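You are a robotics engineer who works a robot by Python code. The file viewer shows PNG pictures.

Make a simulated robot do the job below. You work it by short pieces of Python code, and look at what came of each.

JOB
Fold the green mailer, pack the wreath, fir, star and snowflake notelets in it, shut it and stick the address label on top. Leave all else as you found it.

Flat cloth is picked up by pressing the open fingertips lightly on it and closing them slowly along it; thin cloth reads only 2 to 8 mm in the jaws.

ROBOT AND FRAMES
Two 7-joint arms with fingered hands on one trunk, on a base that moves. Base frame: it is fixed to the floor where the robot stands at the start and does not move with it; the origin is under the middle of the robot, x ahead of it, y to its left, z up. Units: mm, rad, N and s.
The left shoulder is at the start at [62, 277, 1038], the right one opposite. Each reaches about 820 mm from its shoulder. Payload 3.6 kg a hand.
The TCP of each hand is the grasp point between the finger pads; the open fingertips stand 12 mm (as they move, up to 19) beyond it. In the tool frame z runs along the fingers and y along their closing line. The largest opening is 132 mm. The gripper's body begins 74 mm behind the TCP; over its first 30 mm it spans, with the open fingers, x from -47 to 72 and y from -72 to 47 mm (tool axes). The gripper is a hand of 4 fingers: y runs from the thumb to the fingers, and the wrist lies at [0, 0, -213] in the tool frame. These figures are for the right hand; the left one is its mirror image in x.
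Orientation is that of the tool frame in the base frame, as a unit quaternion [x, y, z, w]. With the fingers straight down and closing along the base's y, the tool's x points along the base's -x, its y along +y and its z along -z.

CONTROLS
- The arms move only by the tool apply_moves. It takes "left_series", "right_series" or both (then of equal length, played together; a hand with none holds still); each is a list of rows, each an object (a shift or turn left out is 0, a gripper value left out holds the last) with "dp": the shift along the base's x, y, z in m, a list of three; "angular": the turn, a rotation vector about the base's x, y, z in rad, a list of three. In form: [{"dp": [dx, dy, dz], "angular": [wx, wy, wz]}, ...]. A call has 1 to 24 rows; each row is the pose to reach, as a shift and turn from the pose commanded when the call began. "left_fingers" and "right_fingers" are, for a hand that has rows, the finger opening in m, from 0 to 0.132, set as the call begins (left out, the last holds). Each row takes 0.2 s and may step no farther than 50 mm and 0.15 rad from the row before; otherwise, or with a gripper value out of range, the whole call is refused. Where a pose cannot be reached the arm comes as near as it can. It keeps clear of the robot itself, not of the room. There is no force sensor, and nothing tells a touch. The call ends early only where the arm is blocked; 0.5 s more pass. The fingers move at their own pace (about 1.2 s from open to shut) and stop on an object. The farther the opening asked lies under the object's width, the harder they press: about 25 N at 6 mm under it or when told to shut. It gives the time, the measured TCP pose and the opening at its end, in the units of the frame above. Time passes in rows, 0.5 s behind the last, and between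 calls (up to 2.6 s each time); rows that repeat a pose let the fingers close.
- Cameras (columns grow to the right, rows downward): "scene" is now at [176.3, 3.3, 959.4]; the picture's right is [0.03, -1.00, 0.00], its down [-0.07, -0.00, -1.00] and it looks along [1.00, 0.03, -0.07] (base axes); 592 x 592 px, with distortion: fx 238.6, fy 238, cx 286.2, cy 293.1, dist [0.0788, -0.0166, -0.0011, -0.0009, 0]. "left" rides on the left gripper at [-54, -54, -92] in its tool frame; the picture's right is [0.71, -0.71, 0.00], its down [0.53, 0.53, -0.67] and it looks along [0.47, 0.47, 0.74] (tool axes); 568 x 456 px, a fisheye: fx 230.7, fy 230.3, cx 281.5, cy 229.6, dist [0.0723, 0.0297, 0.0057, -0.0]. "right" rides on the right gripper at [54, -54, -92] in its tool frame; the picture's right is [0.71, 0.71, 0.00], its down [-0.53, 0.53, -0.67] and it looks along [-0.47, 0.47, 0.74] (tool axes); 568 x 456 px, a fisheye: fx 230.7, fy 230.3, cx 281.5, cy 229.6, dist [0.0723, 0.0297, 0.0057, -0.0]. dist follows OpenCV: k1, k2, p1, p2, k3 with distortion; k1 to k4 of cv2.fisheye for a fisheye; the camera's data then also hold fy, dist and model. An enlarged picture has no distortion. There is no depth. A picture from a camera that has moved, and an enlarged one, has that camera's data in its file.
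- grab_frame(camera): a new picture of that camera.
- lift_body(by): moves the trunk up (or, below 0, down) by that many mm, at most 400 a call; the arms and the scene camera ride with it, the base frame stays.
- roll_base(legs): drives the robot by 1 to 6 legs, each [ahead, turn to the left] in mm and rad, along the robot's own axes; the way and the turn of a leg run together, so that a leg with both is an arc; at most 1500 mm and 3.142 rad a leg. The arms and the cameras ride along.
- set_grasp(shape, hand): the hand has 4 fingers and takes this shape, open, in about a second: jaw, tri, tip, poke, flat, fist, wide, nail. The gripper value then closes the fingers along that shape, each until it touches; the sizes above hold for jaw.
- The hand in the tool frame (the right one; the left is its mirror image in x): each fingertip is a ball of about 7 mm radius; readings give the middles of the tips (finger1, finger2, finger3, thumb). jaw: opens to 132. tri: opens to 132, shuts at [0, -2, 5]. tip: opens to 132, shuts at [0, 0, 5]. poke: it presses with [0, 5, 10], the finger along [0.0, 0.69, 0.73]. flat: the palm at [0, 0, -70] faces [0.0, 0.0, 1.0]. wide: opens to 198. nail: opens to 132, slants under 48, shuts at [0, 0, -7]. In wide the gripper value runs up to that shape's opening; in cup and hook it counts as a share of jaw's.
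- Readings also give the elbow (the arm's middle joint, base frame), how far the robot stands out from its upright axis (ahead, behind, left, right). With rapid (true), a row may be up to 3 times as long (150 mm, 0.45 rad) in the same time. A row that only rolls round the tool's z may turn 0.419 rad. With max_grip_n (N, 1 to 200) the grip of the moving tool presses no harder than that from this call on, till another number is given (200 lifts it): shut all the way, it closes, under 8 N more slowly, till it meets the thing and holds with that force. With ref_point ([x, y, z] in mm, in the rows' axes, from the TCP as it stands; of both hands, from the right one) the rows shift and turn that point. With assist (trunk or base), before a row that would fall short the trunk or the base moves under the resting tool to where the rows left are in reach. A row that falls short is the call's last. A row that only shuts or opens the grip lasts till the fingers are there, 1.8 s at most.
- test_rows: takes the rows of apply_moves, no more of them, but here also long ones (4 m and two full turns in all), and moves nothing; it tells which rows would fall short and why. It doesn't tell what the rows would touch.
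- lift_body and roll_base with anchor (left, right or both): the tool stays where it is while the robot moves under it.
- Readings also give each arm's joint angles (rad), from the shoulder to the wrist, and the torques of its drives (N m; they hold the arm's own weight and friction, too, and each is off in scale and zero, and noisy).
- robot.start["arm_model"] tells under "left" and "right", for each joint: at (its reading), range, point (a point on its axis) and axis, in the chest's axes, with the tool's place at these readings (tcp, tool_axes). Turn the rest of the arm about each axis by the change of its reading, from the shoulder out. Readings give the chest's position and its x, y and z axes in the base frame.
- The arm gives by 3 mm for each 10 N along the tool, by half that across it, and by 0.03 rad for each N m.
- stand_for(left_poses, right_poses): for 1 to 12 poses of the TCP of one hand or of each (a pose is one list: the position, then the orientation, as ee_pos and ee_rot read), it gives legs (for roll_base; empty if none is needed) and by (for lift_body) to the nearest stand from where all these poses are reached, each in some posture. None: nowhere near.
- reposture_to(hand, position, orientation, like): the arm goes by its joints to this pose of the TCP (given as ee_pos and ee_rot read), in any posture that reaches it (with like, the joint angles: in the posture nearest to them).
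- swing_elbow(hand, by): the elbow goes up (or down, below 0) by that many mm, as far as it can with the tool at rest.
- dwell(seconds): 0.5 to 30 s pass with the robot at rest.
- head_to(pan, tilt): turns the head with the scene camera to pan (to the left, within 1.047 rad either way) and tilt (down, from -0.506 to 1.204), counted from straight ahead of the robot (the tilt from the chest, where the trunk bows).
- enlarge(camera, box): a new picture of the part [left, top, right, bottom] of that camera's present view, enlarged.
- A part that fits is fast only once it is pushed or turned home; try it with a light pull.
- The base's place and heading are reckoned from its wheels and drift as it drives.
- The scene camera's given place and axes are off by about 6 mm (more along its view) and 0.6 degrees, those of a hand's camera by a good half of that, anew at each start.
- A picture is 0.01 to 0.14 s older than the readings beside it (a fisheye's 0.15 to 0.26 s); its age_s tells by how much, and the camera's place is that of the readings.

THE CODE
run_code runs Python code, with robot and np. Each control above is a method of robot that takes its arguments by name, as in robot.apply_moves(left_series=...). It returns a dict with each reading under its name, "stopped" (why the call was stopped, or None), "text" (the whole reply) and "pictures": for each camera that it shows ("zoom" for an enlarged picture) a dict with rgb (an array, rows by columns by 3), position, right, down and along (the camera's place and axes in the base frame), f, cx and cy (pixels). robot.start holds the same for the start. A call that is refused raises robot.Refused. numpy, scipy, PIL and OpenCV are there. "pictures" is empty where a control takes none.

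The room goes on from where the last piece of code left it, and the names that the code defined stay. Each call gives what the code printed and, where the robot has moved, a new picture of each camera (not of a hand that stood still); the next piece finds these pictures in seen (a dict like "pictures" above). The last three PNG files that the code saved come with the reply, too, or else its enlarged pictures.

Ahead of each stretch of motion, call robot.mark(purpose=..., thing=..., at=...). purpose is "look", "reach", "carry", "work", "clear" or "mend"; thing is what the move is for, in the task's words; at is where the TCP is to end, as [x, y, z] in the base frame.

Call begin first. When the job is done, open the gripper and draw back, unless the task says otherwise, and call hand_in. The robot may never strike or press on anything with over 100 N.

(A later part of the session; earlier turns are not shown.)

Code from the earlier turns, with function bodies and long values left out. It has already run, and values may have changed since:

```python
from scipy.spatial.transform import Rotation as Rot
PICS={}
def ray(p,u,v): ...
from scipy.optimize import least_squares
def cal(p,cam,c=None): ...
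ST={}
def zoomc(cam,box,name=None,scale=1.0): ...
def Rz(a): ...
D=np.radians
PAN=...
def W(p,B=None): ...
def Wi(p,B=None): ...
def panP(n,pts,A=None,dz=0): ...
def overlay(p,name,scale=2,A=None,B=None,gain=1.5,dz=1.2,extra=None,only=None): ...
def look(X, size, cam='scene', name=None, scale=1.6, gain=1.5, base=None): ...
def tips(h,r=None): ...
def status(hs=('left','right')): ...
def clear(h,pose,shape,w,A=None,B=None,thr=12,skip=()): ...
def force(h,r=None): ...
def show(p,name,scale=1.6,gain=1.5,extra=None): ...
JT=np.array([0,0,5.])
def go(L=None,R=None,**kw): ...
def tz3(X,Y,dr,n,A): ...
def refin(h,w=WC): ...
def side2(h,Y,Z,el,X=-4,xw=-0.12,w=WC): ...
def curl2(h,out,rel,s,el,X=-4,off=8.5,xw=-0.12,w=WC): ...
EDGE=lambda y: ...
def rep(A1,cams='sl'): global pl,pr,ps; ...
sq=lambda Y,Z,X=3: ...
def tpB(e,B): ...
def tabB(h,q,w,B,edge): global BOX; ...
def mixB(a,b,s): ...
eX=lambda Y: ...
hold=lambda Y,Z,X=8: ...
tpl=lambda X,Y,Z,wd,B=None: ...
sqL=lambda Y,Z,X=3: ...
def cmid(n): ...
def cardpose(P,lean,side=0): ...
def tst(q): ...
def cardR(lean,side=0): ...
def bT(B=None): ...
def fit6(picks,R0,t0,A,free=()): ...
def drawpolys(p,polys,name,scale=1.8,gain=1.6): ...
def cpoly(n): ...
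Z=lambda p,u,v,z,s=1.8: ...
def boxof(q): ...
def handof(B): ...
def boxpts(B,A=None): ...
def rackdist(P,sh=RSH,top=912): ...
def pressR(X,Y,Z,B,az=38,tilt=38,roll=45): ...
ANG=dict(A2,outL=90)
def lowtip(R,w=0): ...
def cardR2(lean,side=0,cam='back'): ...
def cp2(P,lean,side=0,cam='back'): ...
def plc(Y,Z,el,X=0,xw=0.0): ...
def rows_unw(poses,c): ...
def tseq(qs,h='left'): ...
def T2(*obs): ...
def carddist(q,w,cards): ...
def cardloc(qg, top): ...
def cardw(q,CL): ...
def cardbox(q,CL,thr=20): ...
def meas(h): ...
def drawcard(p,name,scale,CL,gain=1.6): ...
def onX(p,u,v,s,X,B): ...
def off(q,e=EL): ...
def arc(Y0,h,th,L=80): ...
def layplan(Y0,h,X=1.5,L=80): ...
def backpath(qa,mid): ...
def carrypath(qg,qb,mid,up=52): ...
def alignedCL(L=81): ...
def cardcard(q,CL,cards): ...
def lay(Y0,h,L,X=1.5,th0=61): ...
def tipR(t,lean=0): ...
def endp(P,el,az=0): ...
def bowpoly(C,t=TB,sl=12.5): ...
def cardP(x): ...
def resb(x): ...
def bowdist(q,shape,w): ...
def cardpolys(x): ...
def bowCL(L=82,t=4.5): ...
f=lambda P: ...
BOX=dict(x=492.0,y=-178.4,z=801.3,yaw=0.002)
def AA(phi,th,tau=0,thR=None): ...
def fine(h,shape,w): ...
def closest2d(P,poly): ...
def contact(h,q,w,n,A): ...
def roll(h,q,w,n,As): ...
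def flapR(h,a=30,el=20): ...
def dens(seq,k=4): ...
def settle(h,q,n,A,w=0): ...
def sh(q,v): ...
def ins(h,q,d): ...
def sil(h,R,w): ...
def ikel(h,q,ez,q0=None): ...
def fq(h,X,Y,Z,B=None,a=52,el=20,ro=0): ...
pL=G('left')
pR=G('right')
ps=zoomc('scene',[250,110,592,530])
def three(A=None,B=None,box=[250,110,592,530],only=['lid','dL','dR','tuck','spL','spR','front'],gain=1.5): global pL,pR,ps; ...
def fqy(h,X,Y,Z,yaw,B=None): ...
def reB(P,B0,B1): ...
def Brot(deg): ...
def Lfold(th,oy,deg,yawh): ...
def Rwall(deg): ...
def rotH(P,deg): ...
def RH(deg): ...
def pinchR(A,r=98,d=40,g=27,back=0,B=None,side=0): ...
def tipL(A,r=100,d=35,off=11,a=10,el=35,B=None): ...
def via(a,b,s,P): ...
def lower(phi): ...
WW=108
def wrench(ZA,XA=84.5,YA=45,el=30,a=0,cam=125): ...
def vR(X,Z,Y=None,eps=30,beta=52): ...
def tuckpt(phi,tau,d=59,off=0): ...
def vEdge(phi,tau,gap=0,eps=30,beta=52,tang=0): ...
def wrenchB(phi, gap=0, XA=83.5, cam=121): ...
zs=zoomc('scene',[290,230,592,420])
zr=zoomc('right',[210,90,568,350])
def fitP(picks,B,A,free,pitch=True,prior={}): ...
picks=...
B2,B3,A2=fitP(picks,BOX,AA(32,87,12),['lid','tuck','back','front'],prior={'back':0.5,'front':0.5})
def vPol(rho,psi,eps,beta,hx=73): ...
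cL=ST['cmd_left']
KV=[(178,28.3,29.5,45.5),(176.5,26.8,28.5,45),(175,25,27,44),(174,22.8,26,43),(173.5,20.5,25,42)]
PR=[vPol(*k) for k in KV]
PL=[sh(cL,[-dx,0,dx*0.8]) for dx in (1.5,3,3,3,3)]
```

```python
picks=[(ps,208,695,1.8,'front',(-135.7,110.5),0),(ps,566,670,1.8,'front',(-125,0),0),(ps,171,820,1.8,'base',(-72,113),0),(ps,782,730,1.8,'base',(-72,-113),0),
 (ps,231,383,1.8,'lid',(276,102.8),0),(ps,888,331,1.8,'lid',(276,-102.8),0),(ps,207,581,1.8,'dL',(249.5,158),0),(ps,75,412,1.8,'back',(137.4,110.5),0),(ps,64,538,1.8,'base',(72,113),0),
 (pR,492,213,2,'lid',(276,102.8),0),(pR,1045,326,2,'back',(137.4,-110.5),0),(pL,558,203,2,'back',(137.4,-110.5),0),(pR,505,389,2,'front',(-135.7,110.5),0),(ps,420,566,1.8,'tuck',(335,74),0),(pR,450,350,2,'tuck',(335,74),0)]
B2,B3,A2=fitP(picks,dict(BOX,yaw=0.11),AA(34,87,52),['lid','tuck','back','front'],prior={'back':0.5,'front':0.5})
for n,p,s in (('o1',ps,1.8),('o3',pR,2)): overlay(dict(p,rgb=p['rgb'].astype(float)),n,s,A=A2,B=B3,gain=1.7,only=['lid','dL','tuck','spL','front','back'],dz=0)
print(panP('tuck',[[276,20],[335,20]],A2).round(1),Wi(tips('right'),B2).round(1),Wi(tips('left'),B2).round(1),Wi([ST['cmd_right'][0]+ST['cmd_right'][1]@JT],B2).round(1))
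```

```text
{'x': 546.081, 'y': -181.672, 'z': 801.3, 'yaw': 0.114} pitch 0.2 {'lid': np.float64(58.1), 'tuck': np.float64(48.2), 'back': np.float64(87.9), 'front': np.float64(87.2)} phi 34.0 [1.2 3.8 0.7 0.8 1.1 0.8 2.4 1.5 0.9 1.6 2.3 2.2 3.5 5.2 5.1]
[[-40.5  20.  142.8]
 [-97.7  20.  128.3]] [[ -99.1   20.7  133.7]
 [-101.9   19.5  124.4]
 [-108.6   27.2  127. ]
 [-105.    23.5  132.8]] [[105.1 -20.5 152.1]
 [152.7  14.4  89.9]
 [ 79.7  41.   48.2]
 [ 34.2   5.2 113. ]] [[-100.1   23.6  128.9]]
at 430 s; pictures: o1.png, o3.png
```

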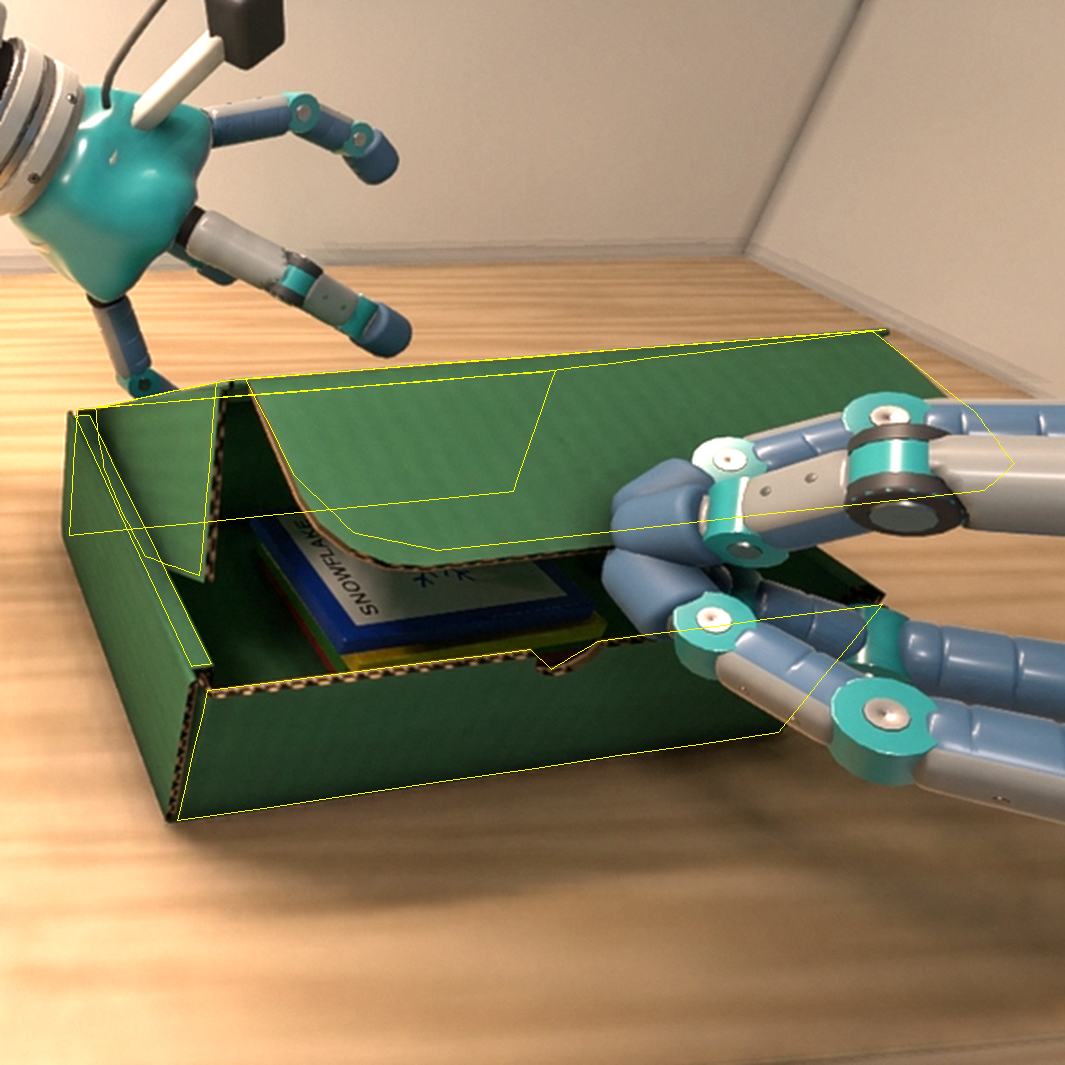

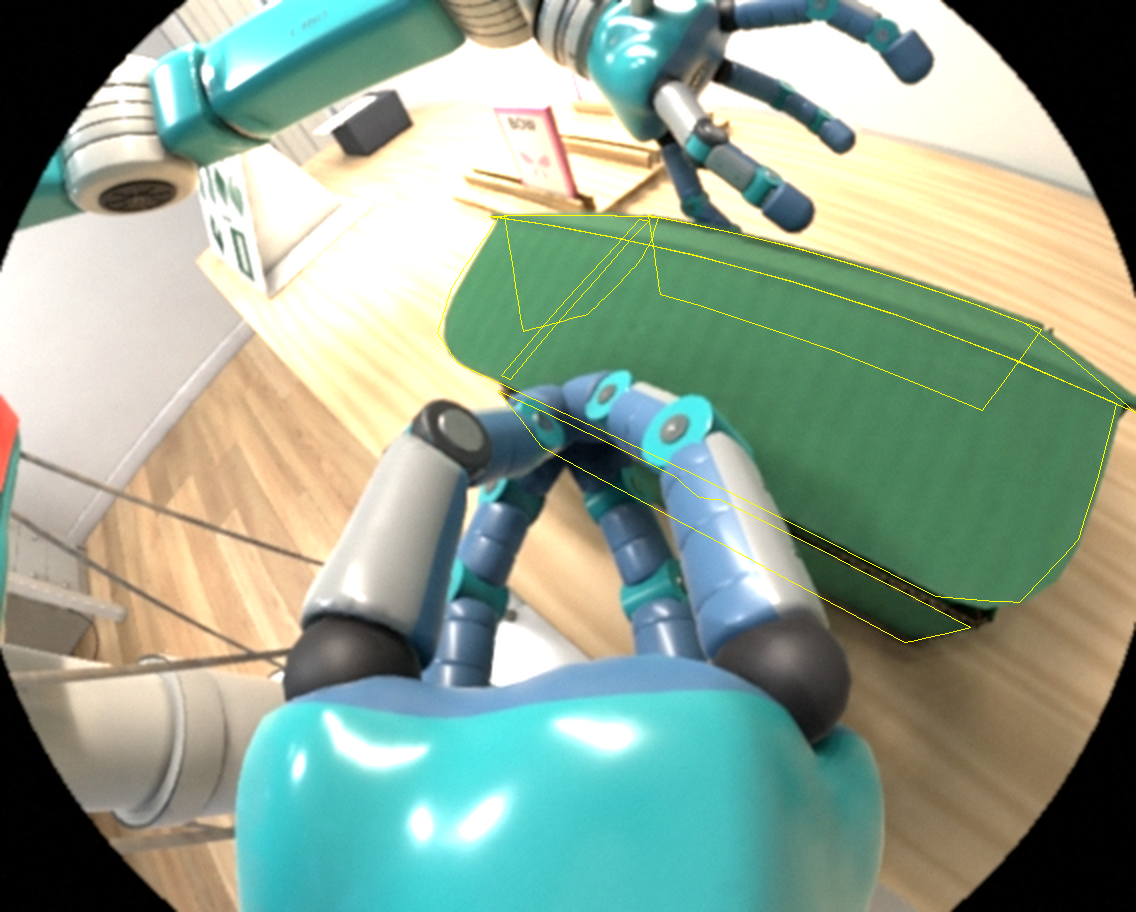

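```python
BOX.clear(); BOX.update(B2); ANG.update(dict(A2,dL=87,dR=87)); YV=27.6
def vFace(phi,tau,d,eps,beta,pre=3.5):
    X,Z_=tuckpt(phi,tau,d,6.8); e=D(eps); lead=4.2*np.sin(D(beta)); ps_=np.arctan2(Z_-65,74.4-X)
    return vR(X-4.2*np.sin(e)-lead*np.cos(e)+pre*np.cos(ps_+0.15),Z_-4.2*np.cos(e)+lead*np.sin(e)-pre*np.sin(ps_+0.15),eps=eps,beta=beta)
KV=[(33.3,58,59.5,23,39.5),(32.4,68,58,22,37),(31.5,78,56.3,24,34),(30.7,87,54.5,28,31),(30.1,95,53,32,28.5),(29.7,101,52,35,26.5)]
PR=[vFace(*k) for k in KV]
cL=ST['cmd_left']; print(Wi([cL[0]+cL[1]@JT]).round(1))
PL=[sh(cL,[0,-dy,-dz]) for dy,dz in ((4,2),(8,4.5),(12,7),(14,9.5),(15,11.5),(15,13))]
for l,r,k in zip(PL,PR,KV):
    A=AA(k[0],87,k[1]); print(Wi([r[0]+r[1]@JT])[0].round(1),clear('right',r,'jaw',0,A),clear('left',l,'jaw',WW,A,thr=10))
robot.mark(purpose='work',thing='tuck flap of the mailer',at=PR[-1][0].round().tolist())
r=go(PL,PR)
print(force('left').round(1),force('right').round(1))
three(AA(29.7,87,101),box=[290,230,592,420],only=['lid','dL','tuck','spL','front','back'])
```

```text
[[90.8 10.1 99.2]]
[-99.3  23.6 118.3] {'tuck:f1': -4.3, 'tuck:f2': -3.1, 'tuck:f3': 0.8, 'tuck:th': 0.5} {'back:f3': -5.1, 'lid:f3': -5.1, 'lid:th': 5.1}
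[-94.5  23.6 107. ] {'tuck:f1': -4.7, 'tuck:f2': -3.6, 'tuck:f3': 0.2, 'tuck:th': 0.3} {'back:f3': -5.6, 'lid:f3': -5.5, 'lid:th': 4.0}
[-88.1  23.6  97.5] {'tuck:f1': -5.1, 'tuck:f2': -4.0, 'tuck:f3': -0.2, 'tuck:th': 0.1} {'back:f3': -5.5, 'lid:f3': -4.6, 'lid:th': 2.8}
[-81.3  23.6  90.7] {'tuck:f1': -5.4, 'tuck:f2': -4.2, 'tuck:f3': -0.2, 'tuck:th': -0.3} {'back:f3': -5.4, 'lid:f3': -3.6, 'lid:th': 1.4}
[-74.7  23.6  86.2] {'front:f2': 8.2, 'front:f3': 11.5, 'tuck:f1': -5.6, 'tuck:f2': -3.6, 'tuck:f3': 0.5, 'tuck:th': -0.9} {'back:f3': -5.3, 'lid:f3': -4.1, 'lid:th': 0.3}
[-69.7  23.6  83.5] {'front:f2': 5.2, 'front:f3': 8.7, 'tuck:f1': -5.7, 'tuck:f2': -2.7, 'tuck:f3': 1.3, 'tuck:th': -1.5} {'back:f3': -5.2, 'lid:f3': -4.0, 'lid:th': -0.6}
6 rows: every row is in reach
left pos [636.8, -170.6, 890.6] err [0.231 1.328 0.631] rot err [0.004, -0.002, -0.005] w 108.2 elbow [411.7, 201.4, 1043.6] 
   q [1.098, -0.012, -0.846, 0.733, -1.429, 0.799, -2.454] tau [14.5, -1.61, 0.66, 4.14, 0.68, 0.14, 0.27] 
   tips tool [[-60.1, 0.0, 5.5], [0.1, 61.1, 5.0], [61.0, 0.1, 5.2], [0.0, -60.0, 5.7]] 
   tips box [[104.1, -34.1, 136.9], [150.8, 0.9, 74.0], [78.1, 26.7, 35.5], [32.6, -8.7, 98.9]]
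right pos [468.9, -170.3, 888.6] err [-1.856 -1.519  1.188] rot err [0.001, 0.0, 0.002] w 0.0 elbow [93.0, -426.4, 908.2] 
   q [-0.188, 0.504, -0.33, 2.403, 0.517, -0.956, 2.581] tau [4.06, 2.99, 3.37, 1.65, -0.21, 0.43, -0.02] 
   tips tool [[5.1, -0.1, 4.4], [-0.1, 5.1, 4.0], [-6.4, 0.0, 4.3], [-0.7, -5.4, 4.8]] 
   tips box [[-68.8, 18.9, 87.1], [-73.3, 18.7, 81.3], [-76.5, 26.0, 82.5], [-71.5, 26.1, 88.7]]
t 431.9 chest [111.2, -0.3, 1182.9] stopped None
[1.5 6.3 2.3] [-10.9  -5.1   4.8]
at 432 s; pictures: scene, right, left, o1.png, o2.png, o3.png
```

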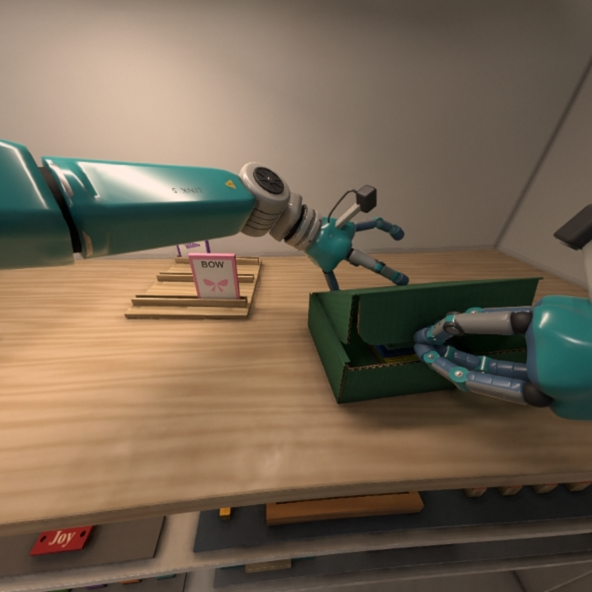

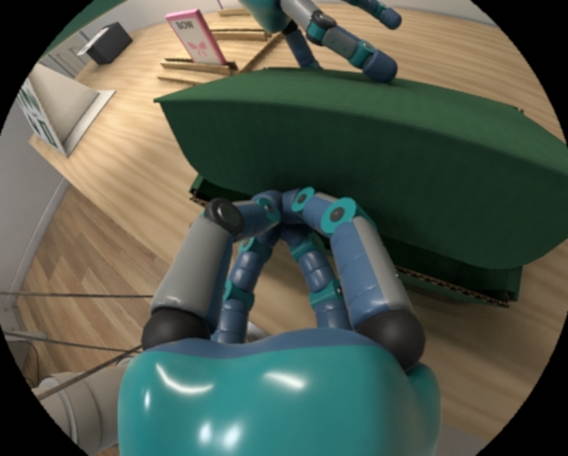

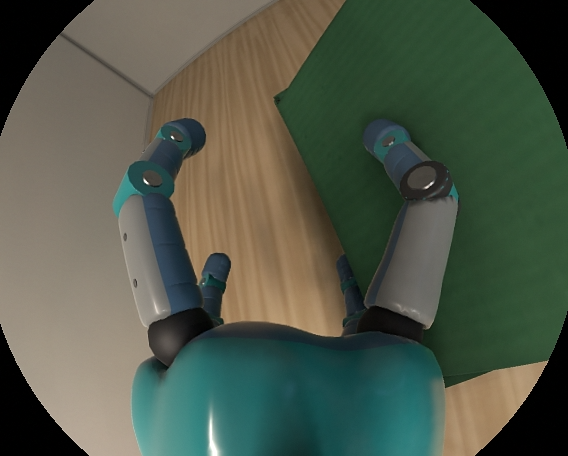

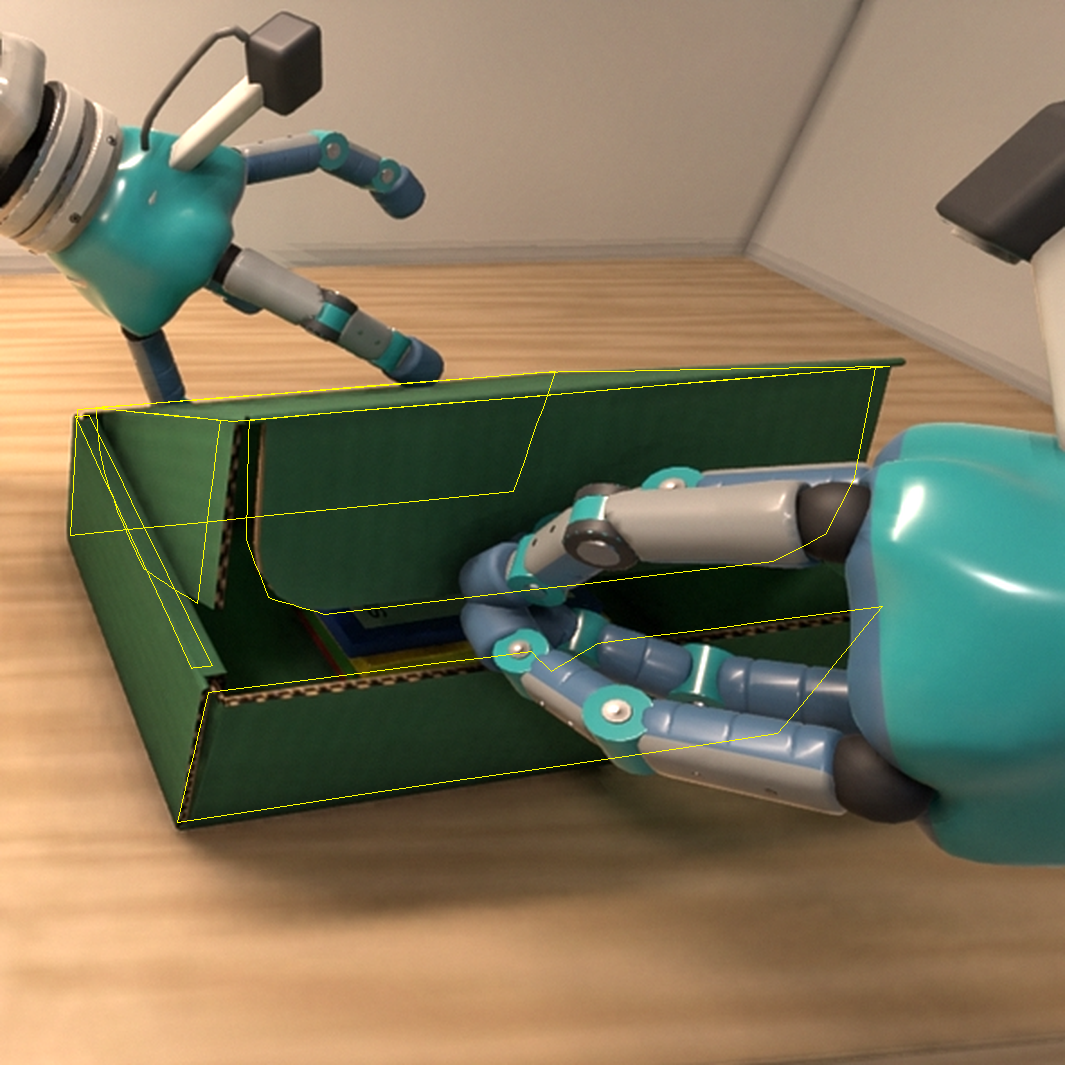

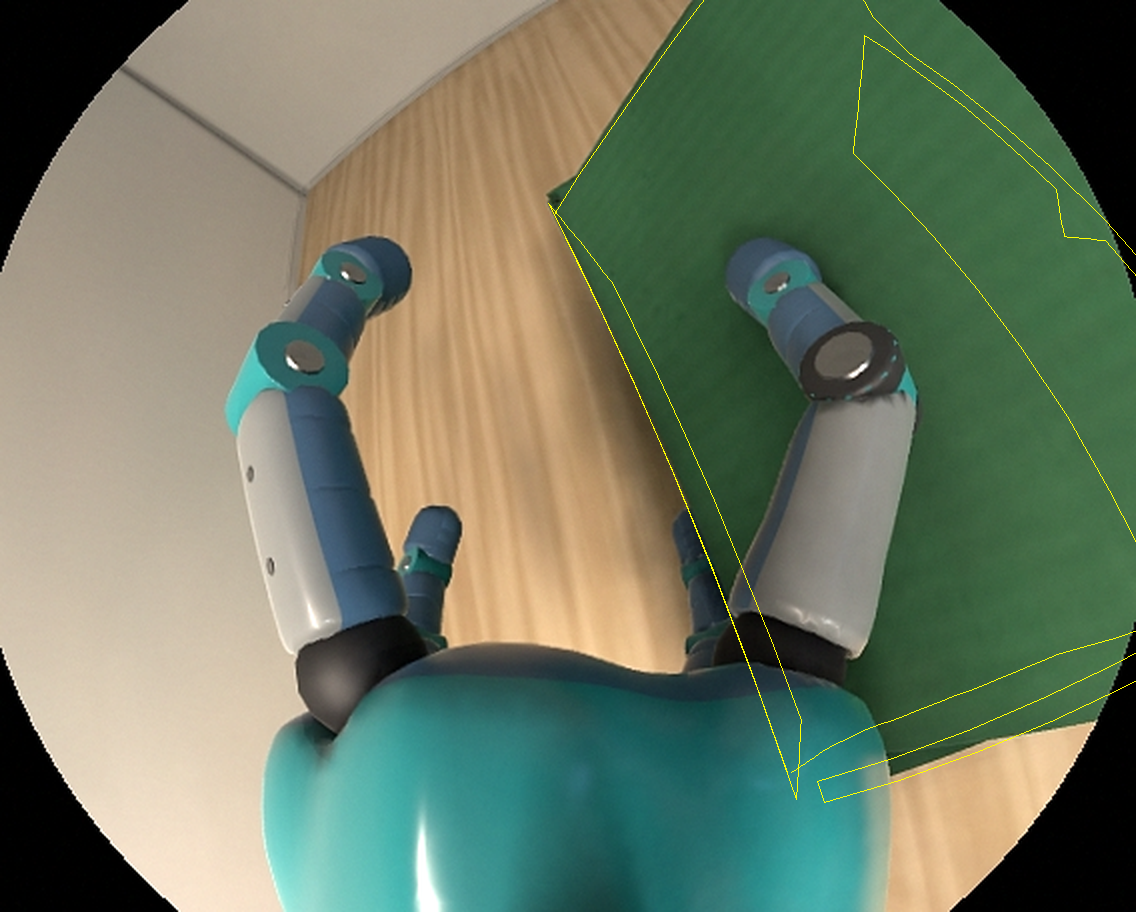

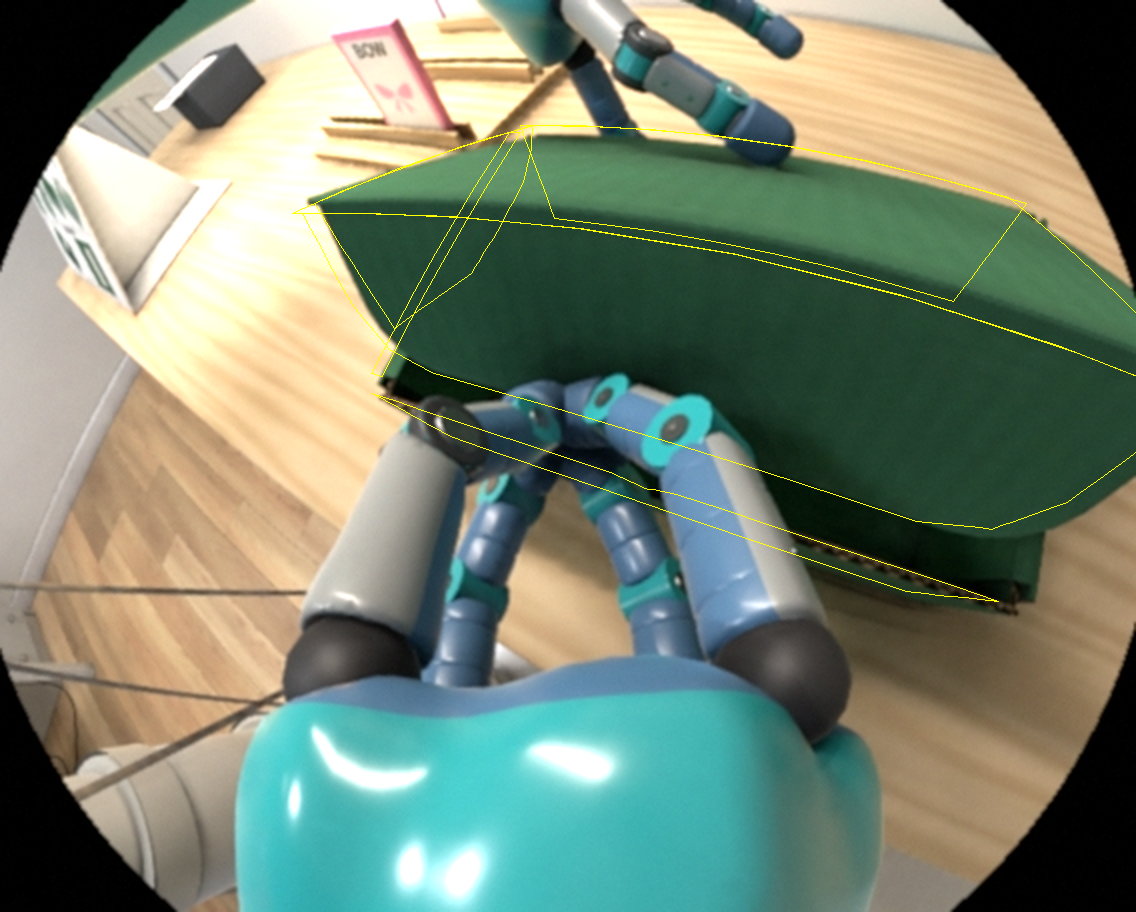

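```python
three(AA(29.7,87,101),None,box=[290,230,592,420]); status(); print(force('left'),force('right'))
```

```text
left pos [636.8, -170.6, 890.6] err [0.231 1.328 0.631] rot err [0.004, -0.002, -0.005] w 108.2 elbow [411.7, 201.4, 1043.6] 
   q [1.098, -0.012, -0.846, 0.733, -1.429, 0.799, -2.454] tau [14.5, -1.61, 0.66, 4.14, 0.68, 0.14, 0.27] 
   tips tool [[-60.1, 0.0, 5.5], [0.1, 61.1, 5.0], [61.0, 0.1, 5.2], [0.0, -60.0, 5.7]] 
   tips box [[104.1, -34.1, 136.9], [150.8, 0.9, 74.0], [78.1, 26.7, 35.5], [32.6, -8.7, 98.9]]
right pos [468.9, -170.3, 888.6] err [-1.856 -1.519  1.188] rot err [0.001, 0.0, 0.002] w 0.0 elbow [93.0, -426.4, 908.2] 
   q [-0.188, 0.504, -0.33, 2.403, 0.517, -0.956, 2.581] tau [4.06, 2.99, 3.37, 1.65, -0.21, 0.43, -0.02] 
   tips tool [[5.1, -0.1, 4.4], [-0.1, 5.1, 4.0], [-6.4, 0.0, 4.3], [-0.7, -5.4, 4.8]] 
   tips box [[-68.8, 18.9, 87.1], [-73.3, 18.7, 81.3], [-76.5, 26.0, 82.5], [-71.5, 26.1, 88.7]]
t 431.9 chest [111.2, -0.3, 1182.9] stopped None
[1.518 6.269 2.309] [-10.94   -5.095   4.823]
at 432 s; pictures: o1.png, o2.png, o3.png
```

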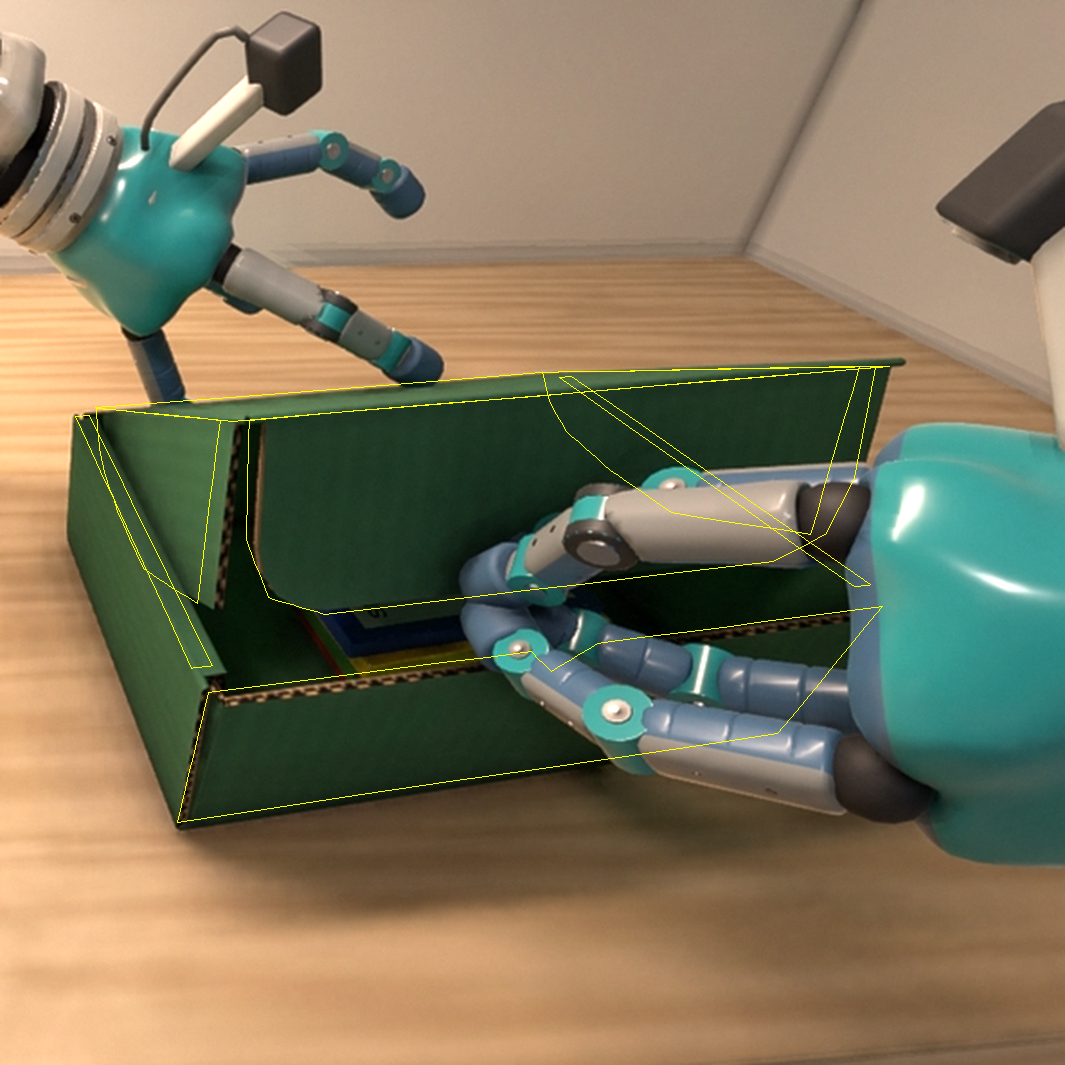

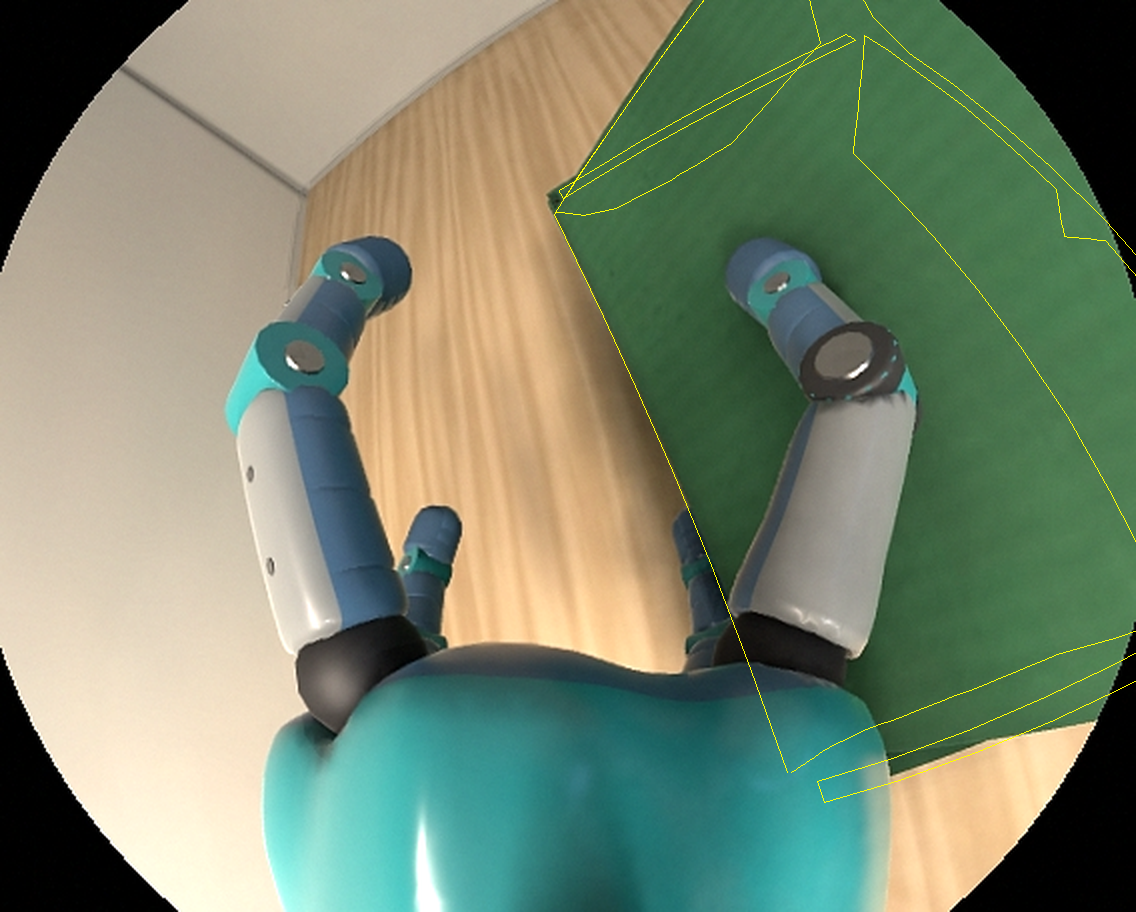

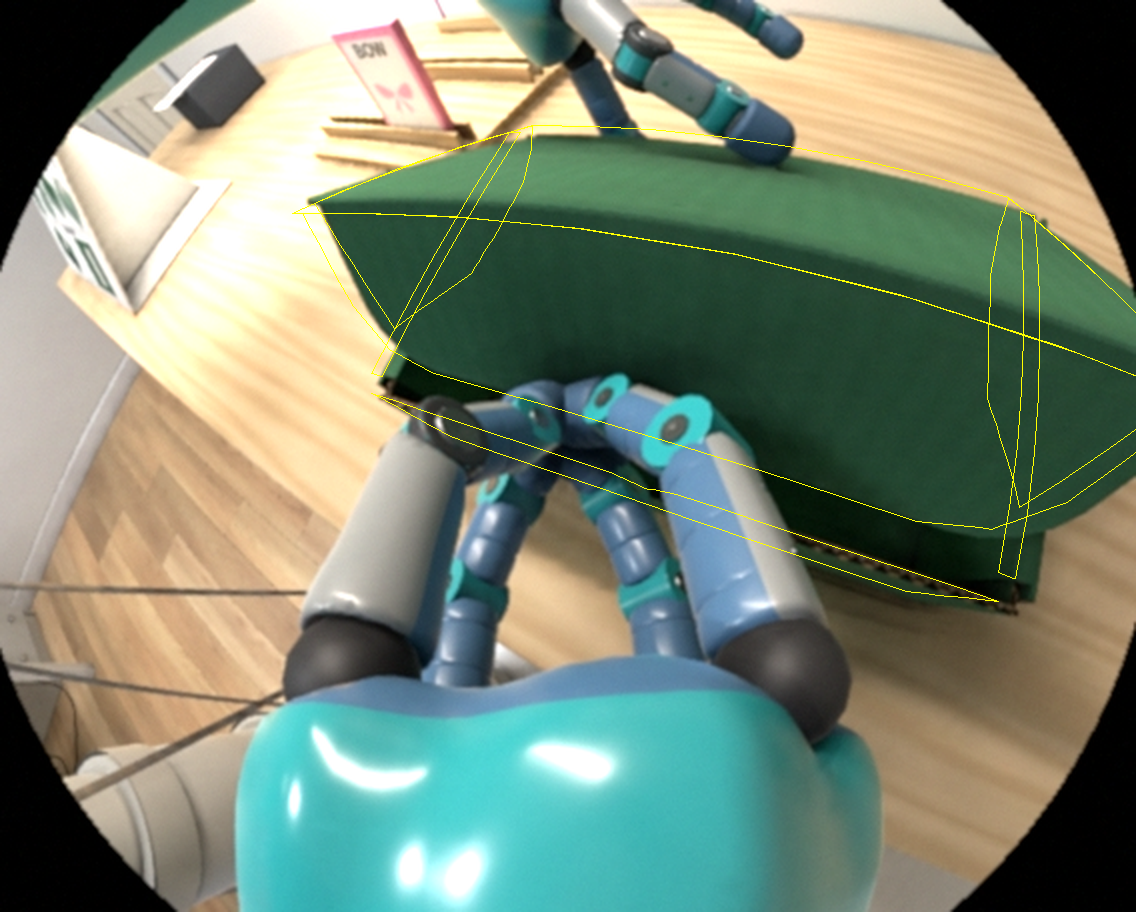

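```python
for n in ['base','front','back','lid','tuck','dL','dR','spL','outL','inL']: print(n,np.round(PAN[n][3],1).tolist())
for phi in (29.7,27,24,21,18,15,10,5,0):
    print(phi,[ (tau,np.round(tuckpt(phi,tau),1).tolist()) for tau in (80,85,90,95,100,105)], 'lid front',panP('lid',[[276,0]],AA(phi,87))[0].round(1))
```

```text
base [[-72, 113], [72, 113], [72, -113], [-72, -113]]
front [[-72.0, 110.5], [-135.7, 110.5], [-135.7, 11.0], [-125.0, 0.0], [-135.7, -11.0], [-135.7, -110.5], [-72.0, -110.5]]
back [[72.0, 110.5], [137.4, 110.5], [137.4, -110.5], [72.0, -110.5]]
lid [[137.4, 102.8], [276.0, 102.8], [276.0, -102.8], [137.4, -102.8]]
tuck [[276, 98], [310, 98], [328, 91], [335, 74], [335, -74], [328, -91], [310, -98], [276, -98]]
dL [[138.5, 102.8], [141.0, 116.0], [149.0, 128.7], [171.0, 144.0], [198.0, 158.0], [249.5, 158.0], [268.0, 102.8]]
dR [[138.5, -102.8], [141.0, -116.0], [149.0, -128.7], [171.0, -144.0], [198.0, -158.0], [249.5, -158.0], [268.0, -102.8]]
spL [[-68, 179], [-68, 185], [68, 185], [68, 179]]
outL [[-72.0, 113.0], [-72.0, 179.0], [72.5, 179.0], [72.5, 113.0]]
inL [[-68.0, 185.0], [-65.0, 247.7], [-51.0, 247.7], [-50.0, 250.3], [-25.0, 250.3], [-24.0, 247.7], [24.0, 247.7], [25.0, 250.3], [50.0, 250.3], [51.0, 247.7], [65.0, 247.7], [68.0, 185.0]]
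29.7 [(80, [-83.7, 88.6]), (85, [-79.6, 85.5]), (90, [-75.2, 82.8]), (95, [-70.6, 80.4]), (100, [-65.9, 78.5]), (105, [-61.0, 77.0])] lid front [-46.   0. 134.]
27 [(80, [-84.6, 81.2]), (85, [-80.4, 78.2]), (90, [-75.9, 75.7]), (95, [-71.2, 73.6]), (100, [-66.3, 71.9]), (105, [-61.4, 70.6])] lid front [-49.1   0.  128.3]
24 [(80, [-85.2, 72.8]), (85, [-80.8, 70.1]), (90, [-76.2, 67.8]), (95, [-71.4, 65.9]), (100, [-66.5, 64.5]), (105, [-61.4, 63.5])] lid front [-52.2   0.  121.7]
21 [(80, [-85.4, 64.5]), (85, [-80.9, 62.0]), (90, [-76.1, 59.9]), (95, [-71.3, 58.3]), (100, [-66.3, 57.1]), (105, [-61.2, 56.3])] lid front [-55.   0. 115.]
18 [(80, [-85.1, 56.1]), (85, [-80.5, 53.9]), (90, [-75.6, 52.1]), (95, [-70.7, 50.7]), (100, [-65.6, 49.8]), (105, [-60.5, 49.3])] lid front [-57.4   0.  108.2]
15 [(80, [-84.4, 47.8]), (85, [-79.7, 45.8]), (90, [-74.7, 44.2]), (95, [-69.7, 43.1]), (100, [-64.6, 42.5]), (105, [-59.5, 42.2])] lid front [-59.5   0.  101.2]
10 [(80, [-82.3, 34.0]), (85, [-77.4, 32.4]), (90, [-72.3, 31.3]), (95, [-67.2, 30.6]), (100, [-62.1, 30.4]), (105, [-57.0, 30.6])] lid front [-62.1   0.   89.4]
5 [(80, [-78.9, 20.4]), (85, [-73.9, 19.3]), (90, [-68.8, 18.7]), (95, [-63.7, 18.4]), (100, [-58.5, 18.7]), (105, [-53.4, 19.3])] lid front [-63.7   0.   77.4]
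0 [(80, [-74.4, 7.3]), (85, [-69.3, 6.6]), (90, [-64.2, 6.4]), (95, [-59.1, 6.6]), (100, [-54.0, 7.3]), (105, [-48.9, 8.4])] lid front [-64.2   0.   65.4]
at 432 s; pictures: none, as the robot has not moved
```

```python
picks=[(ps,181,826,1.8,'front',[-72,110.5],-1.2),(ps,209,690,1.8,'front',[-135.7,110.5],0),(ps,903,362,1.8,'lid',[276,-102.8],0),(ps,78,416,1.8,'lid',[137.4,102.8],0),
(pL,555,208,2,'lid',[137.4,-102.8],0),(pR,310,203,2,'lid',[276,102.8],0),(pR,1015,610,2,'front',[-135.7,-110.5],0),(pR,381,392,2,'front',[-135.7,110.5],0),(ps,325,613,1.8,'tuck',[335,74],0)]
B2,B3,A2=fitP(picks,BOX,AA(29.7,87,101),['lid','tuck'],pitch=False)
p=look(W([-70,60,60]),90,'scene','z1',1.6,2.2)
p=look(W([-70,-70,65]),160,'right','z2',1.6,2.2)
```

```text
{'x': 546.543, 'y': -182.776, 'z': 801.3, 'yaw': 0.113} pitch 0.0 {'lid': np.float64(62.1), 'tuck': np.float64(101.1)} phi 30.0 [0.7 0.7 2.4 9.1 2.1 4.6 4.2 2.7 1. ]
at 432 s; pictures: z1.png, z2.png
```

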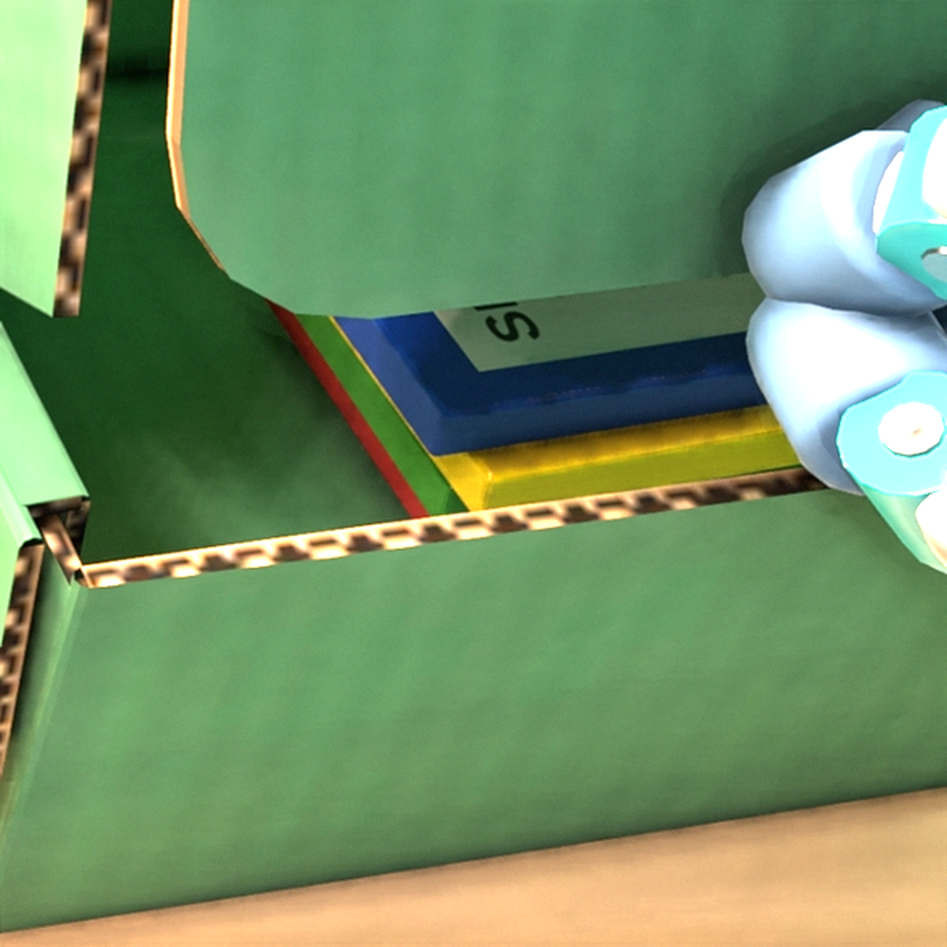

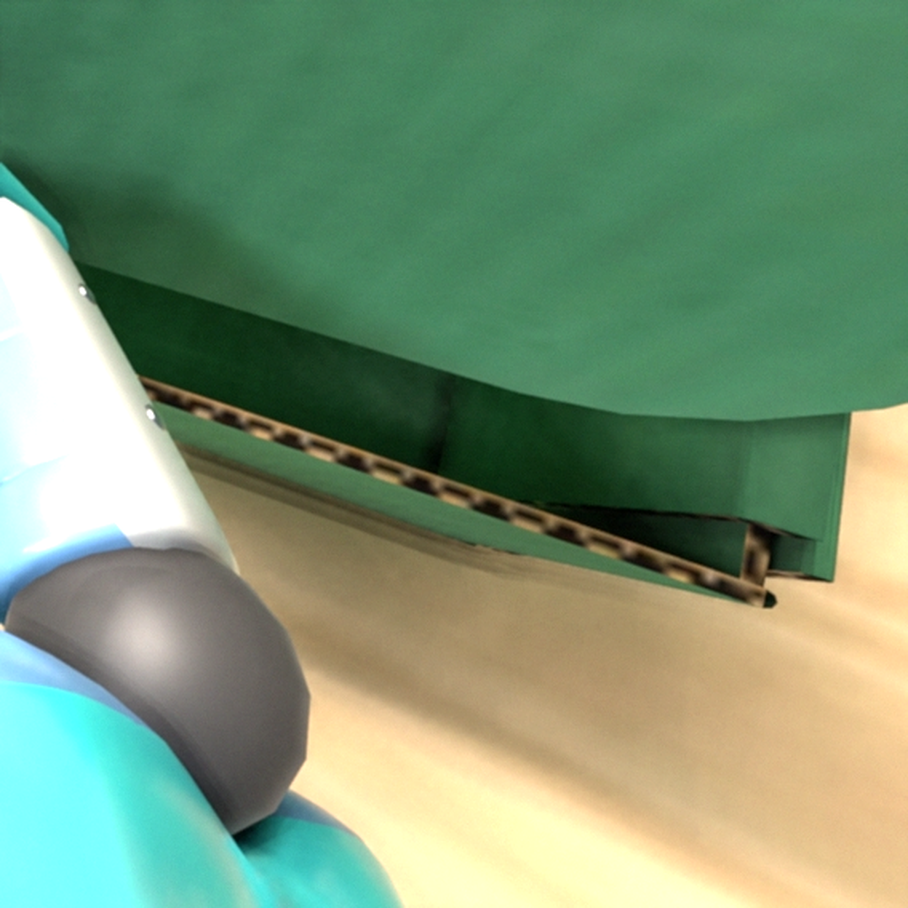

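```python
BOX=dict(B2)
for nm,(u,v),zs in (('yellow',(490,450),(28,33,38)),('blue',(440,422),(38,44,50))):
    print(nm,[Wi(Z(cal(PICS['z1'],'scene'),u,v,801.3+z,1.6)).round(1).tolist() for z in zs])
qL=ST['cmd_left']; qR=ST['cmd_right']
print(Wi(tips('left')).round(1),Wi(tips('right')).round(1))
for dz,phi in ((0,29.7),(-10,24),(-18,17),(-24,8),(-27,0)):
    print(dz,phi,clear('left',sh(qL,[0,0,dz]),'jaw',WW,AA(phi,87,95),thr=8))
print(clear('right',sh(qR,[3,0,-2]),'jaw',0,AA(20,87,102),thr=10))
```

```text
yellow [[-40.4, 34.9, 28.0], [-44.6, 38.5, 33.0], [-48.8, 42.0, 38.0]]
blue [[-43.8, 45.6, 38.0], [-48.9, 49.8, 44.0], [-54.1, 54.0, 50.0]]
[[103.8 -32.8 136.9]
 [150.4   2.2  74. ]
 [ 77.7  27.9  35.5]
 [ 32.3  -7.5  98.9]] [[-69.1  20.   87.1]
 [-73.6  19.8  81.3]
 [-76.9  27.1  82.5]
 [-71.9  27.2  88.7]]
0 29.7 {'back:f3': -5.7, 'lid:f3': -4.4, 'lid:th': -0.8}
-10 24 {'back:f3': -5.3, 'lid:f3': -2.3, 'lid:th': -4.6}
-18 17 {'back:f3': -5.0, 'lid:f3': -1.0, 'lid:th': -6.3}
-24 8 {'base:f3': 3.5, 'back:f3': -4.8, 'back:body': 3.4, 'lid:f3': -0.1, 'lid:th': -5.0, 'lid:body': 3.4, 'dL:body': 7.9}
-27 0 {'base:f3': 0.9, 'back:f3': -4.7, 'back:body': 1.4, 'lid:f3': 0.8, 'lid:th': -1.9, 'lid:body': 1.4, 'dL:body': 6.4}
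{'front:f2': 2.9, 'front:f3': 7.0, 'lid:f1': 4.5, 'tuck:f1': -5.9, 'tuck:f2': -1.5, 'tuck:f3': 2.5, 'tuck:th': -2.0}
at 432 s; pictures: none, as the robot has not moved
```

```python
qL0=ST['cmd_left']; qR0=ST['cmd_right']
L=[sh(qL0,[0,0,z]) for z in (-2,-5,-8,-11,-14,-17,-17)]
R=[sh(qR0,v) for v in ([1.2,0,-0.3],[2.3,0,-0.8],[2.8,0,-1.3],[3,0,-1.8],[3,0,-2],[3,0,-2],[3,0,-2])]
robot.mark(purpose='work',thing='green mailer: lower the lid so that the tuck goes in behind the front wall',at=L[-1][0].tolist())
r=go(L,R); print(force('left'),force('right'))
three(AA(20,87,102),None,box=[290,230,592,420])
```

```text
7 rows: every row is in reach
left pos [638.0, -173.4, 881.8] err [ 1.431 -1.472  8.831] rot err [-0.014, 0.018, -0.003] w 107.5 elbow [407.8, 192.9, 1046.2] 
   q [1.096, -0.044, -0.815, 0.656, -1.389, 0.812, -2.525] tau [8.01, -2.75, -4.03, 0.11, -1.46, 1.62, -0.43] 
   tips tool [[-60.1, 0.0, 5.5], [0.1, 61.1, 5.0], [59.1, 0.2, 6.7], [-0.3, -63.0, 5.1]] 
   tips box [[105.9, -35.0, 128.4], [151.0, -0.8, 63.9], [77.8, 21.9, 27.4], [30.6, -10.2, 92.7]]
right pos [471.3, -169.1, 884.2] err [-2.437 -0.657 -1.212] rot err [0.0, 0.007, 0.002] w 0.0 elbow [92.2, -423.8, 905.8] 
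   q [-0.183, 0.501, -0.333, 2.389, 0.515, -0.953, 2.578] tau [5.41, 2.34, 4.64, 2.98, -0.41, 1.25, -0.13] 
   tips tool [[4.3, 0.6, 3.9], [-0.1, 5.1, 4.0], [-6.4, 0.0, 4.3], [-0.7, -5.4, 4.8]] 
   tips box [[-67.6, 20.7, 82.1], [-71.1, 20.7, 76.9], [-74.4, 28.0, 78.2], [-69.4, 28.1, 84.2]]
t 433.8 chest [109.0, -0.3, 1182.3] stopped None
[ 3.377  7.61  18.397] [-12.466  -4.32    1.053]
at 434 s; pictures: scene, right, left, o1.png, o2.png, o3.png
```

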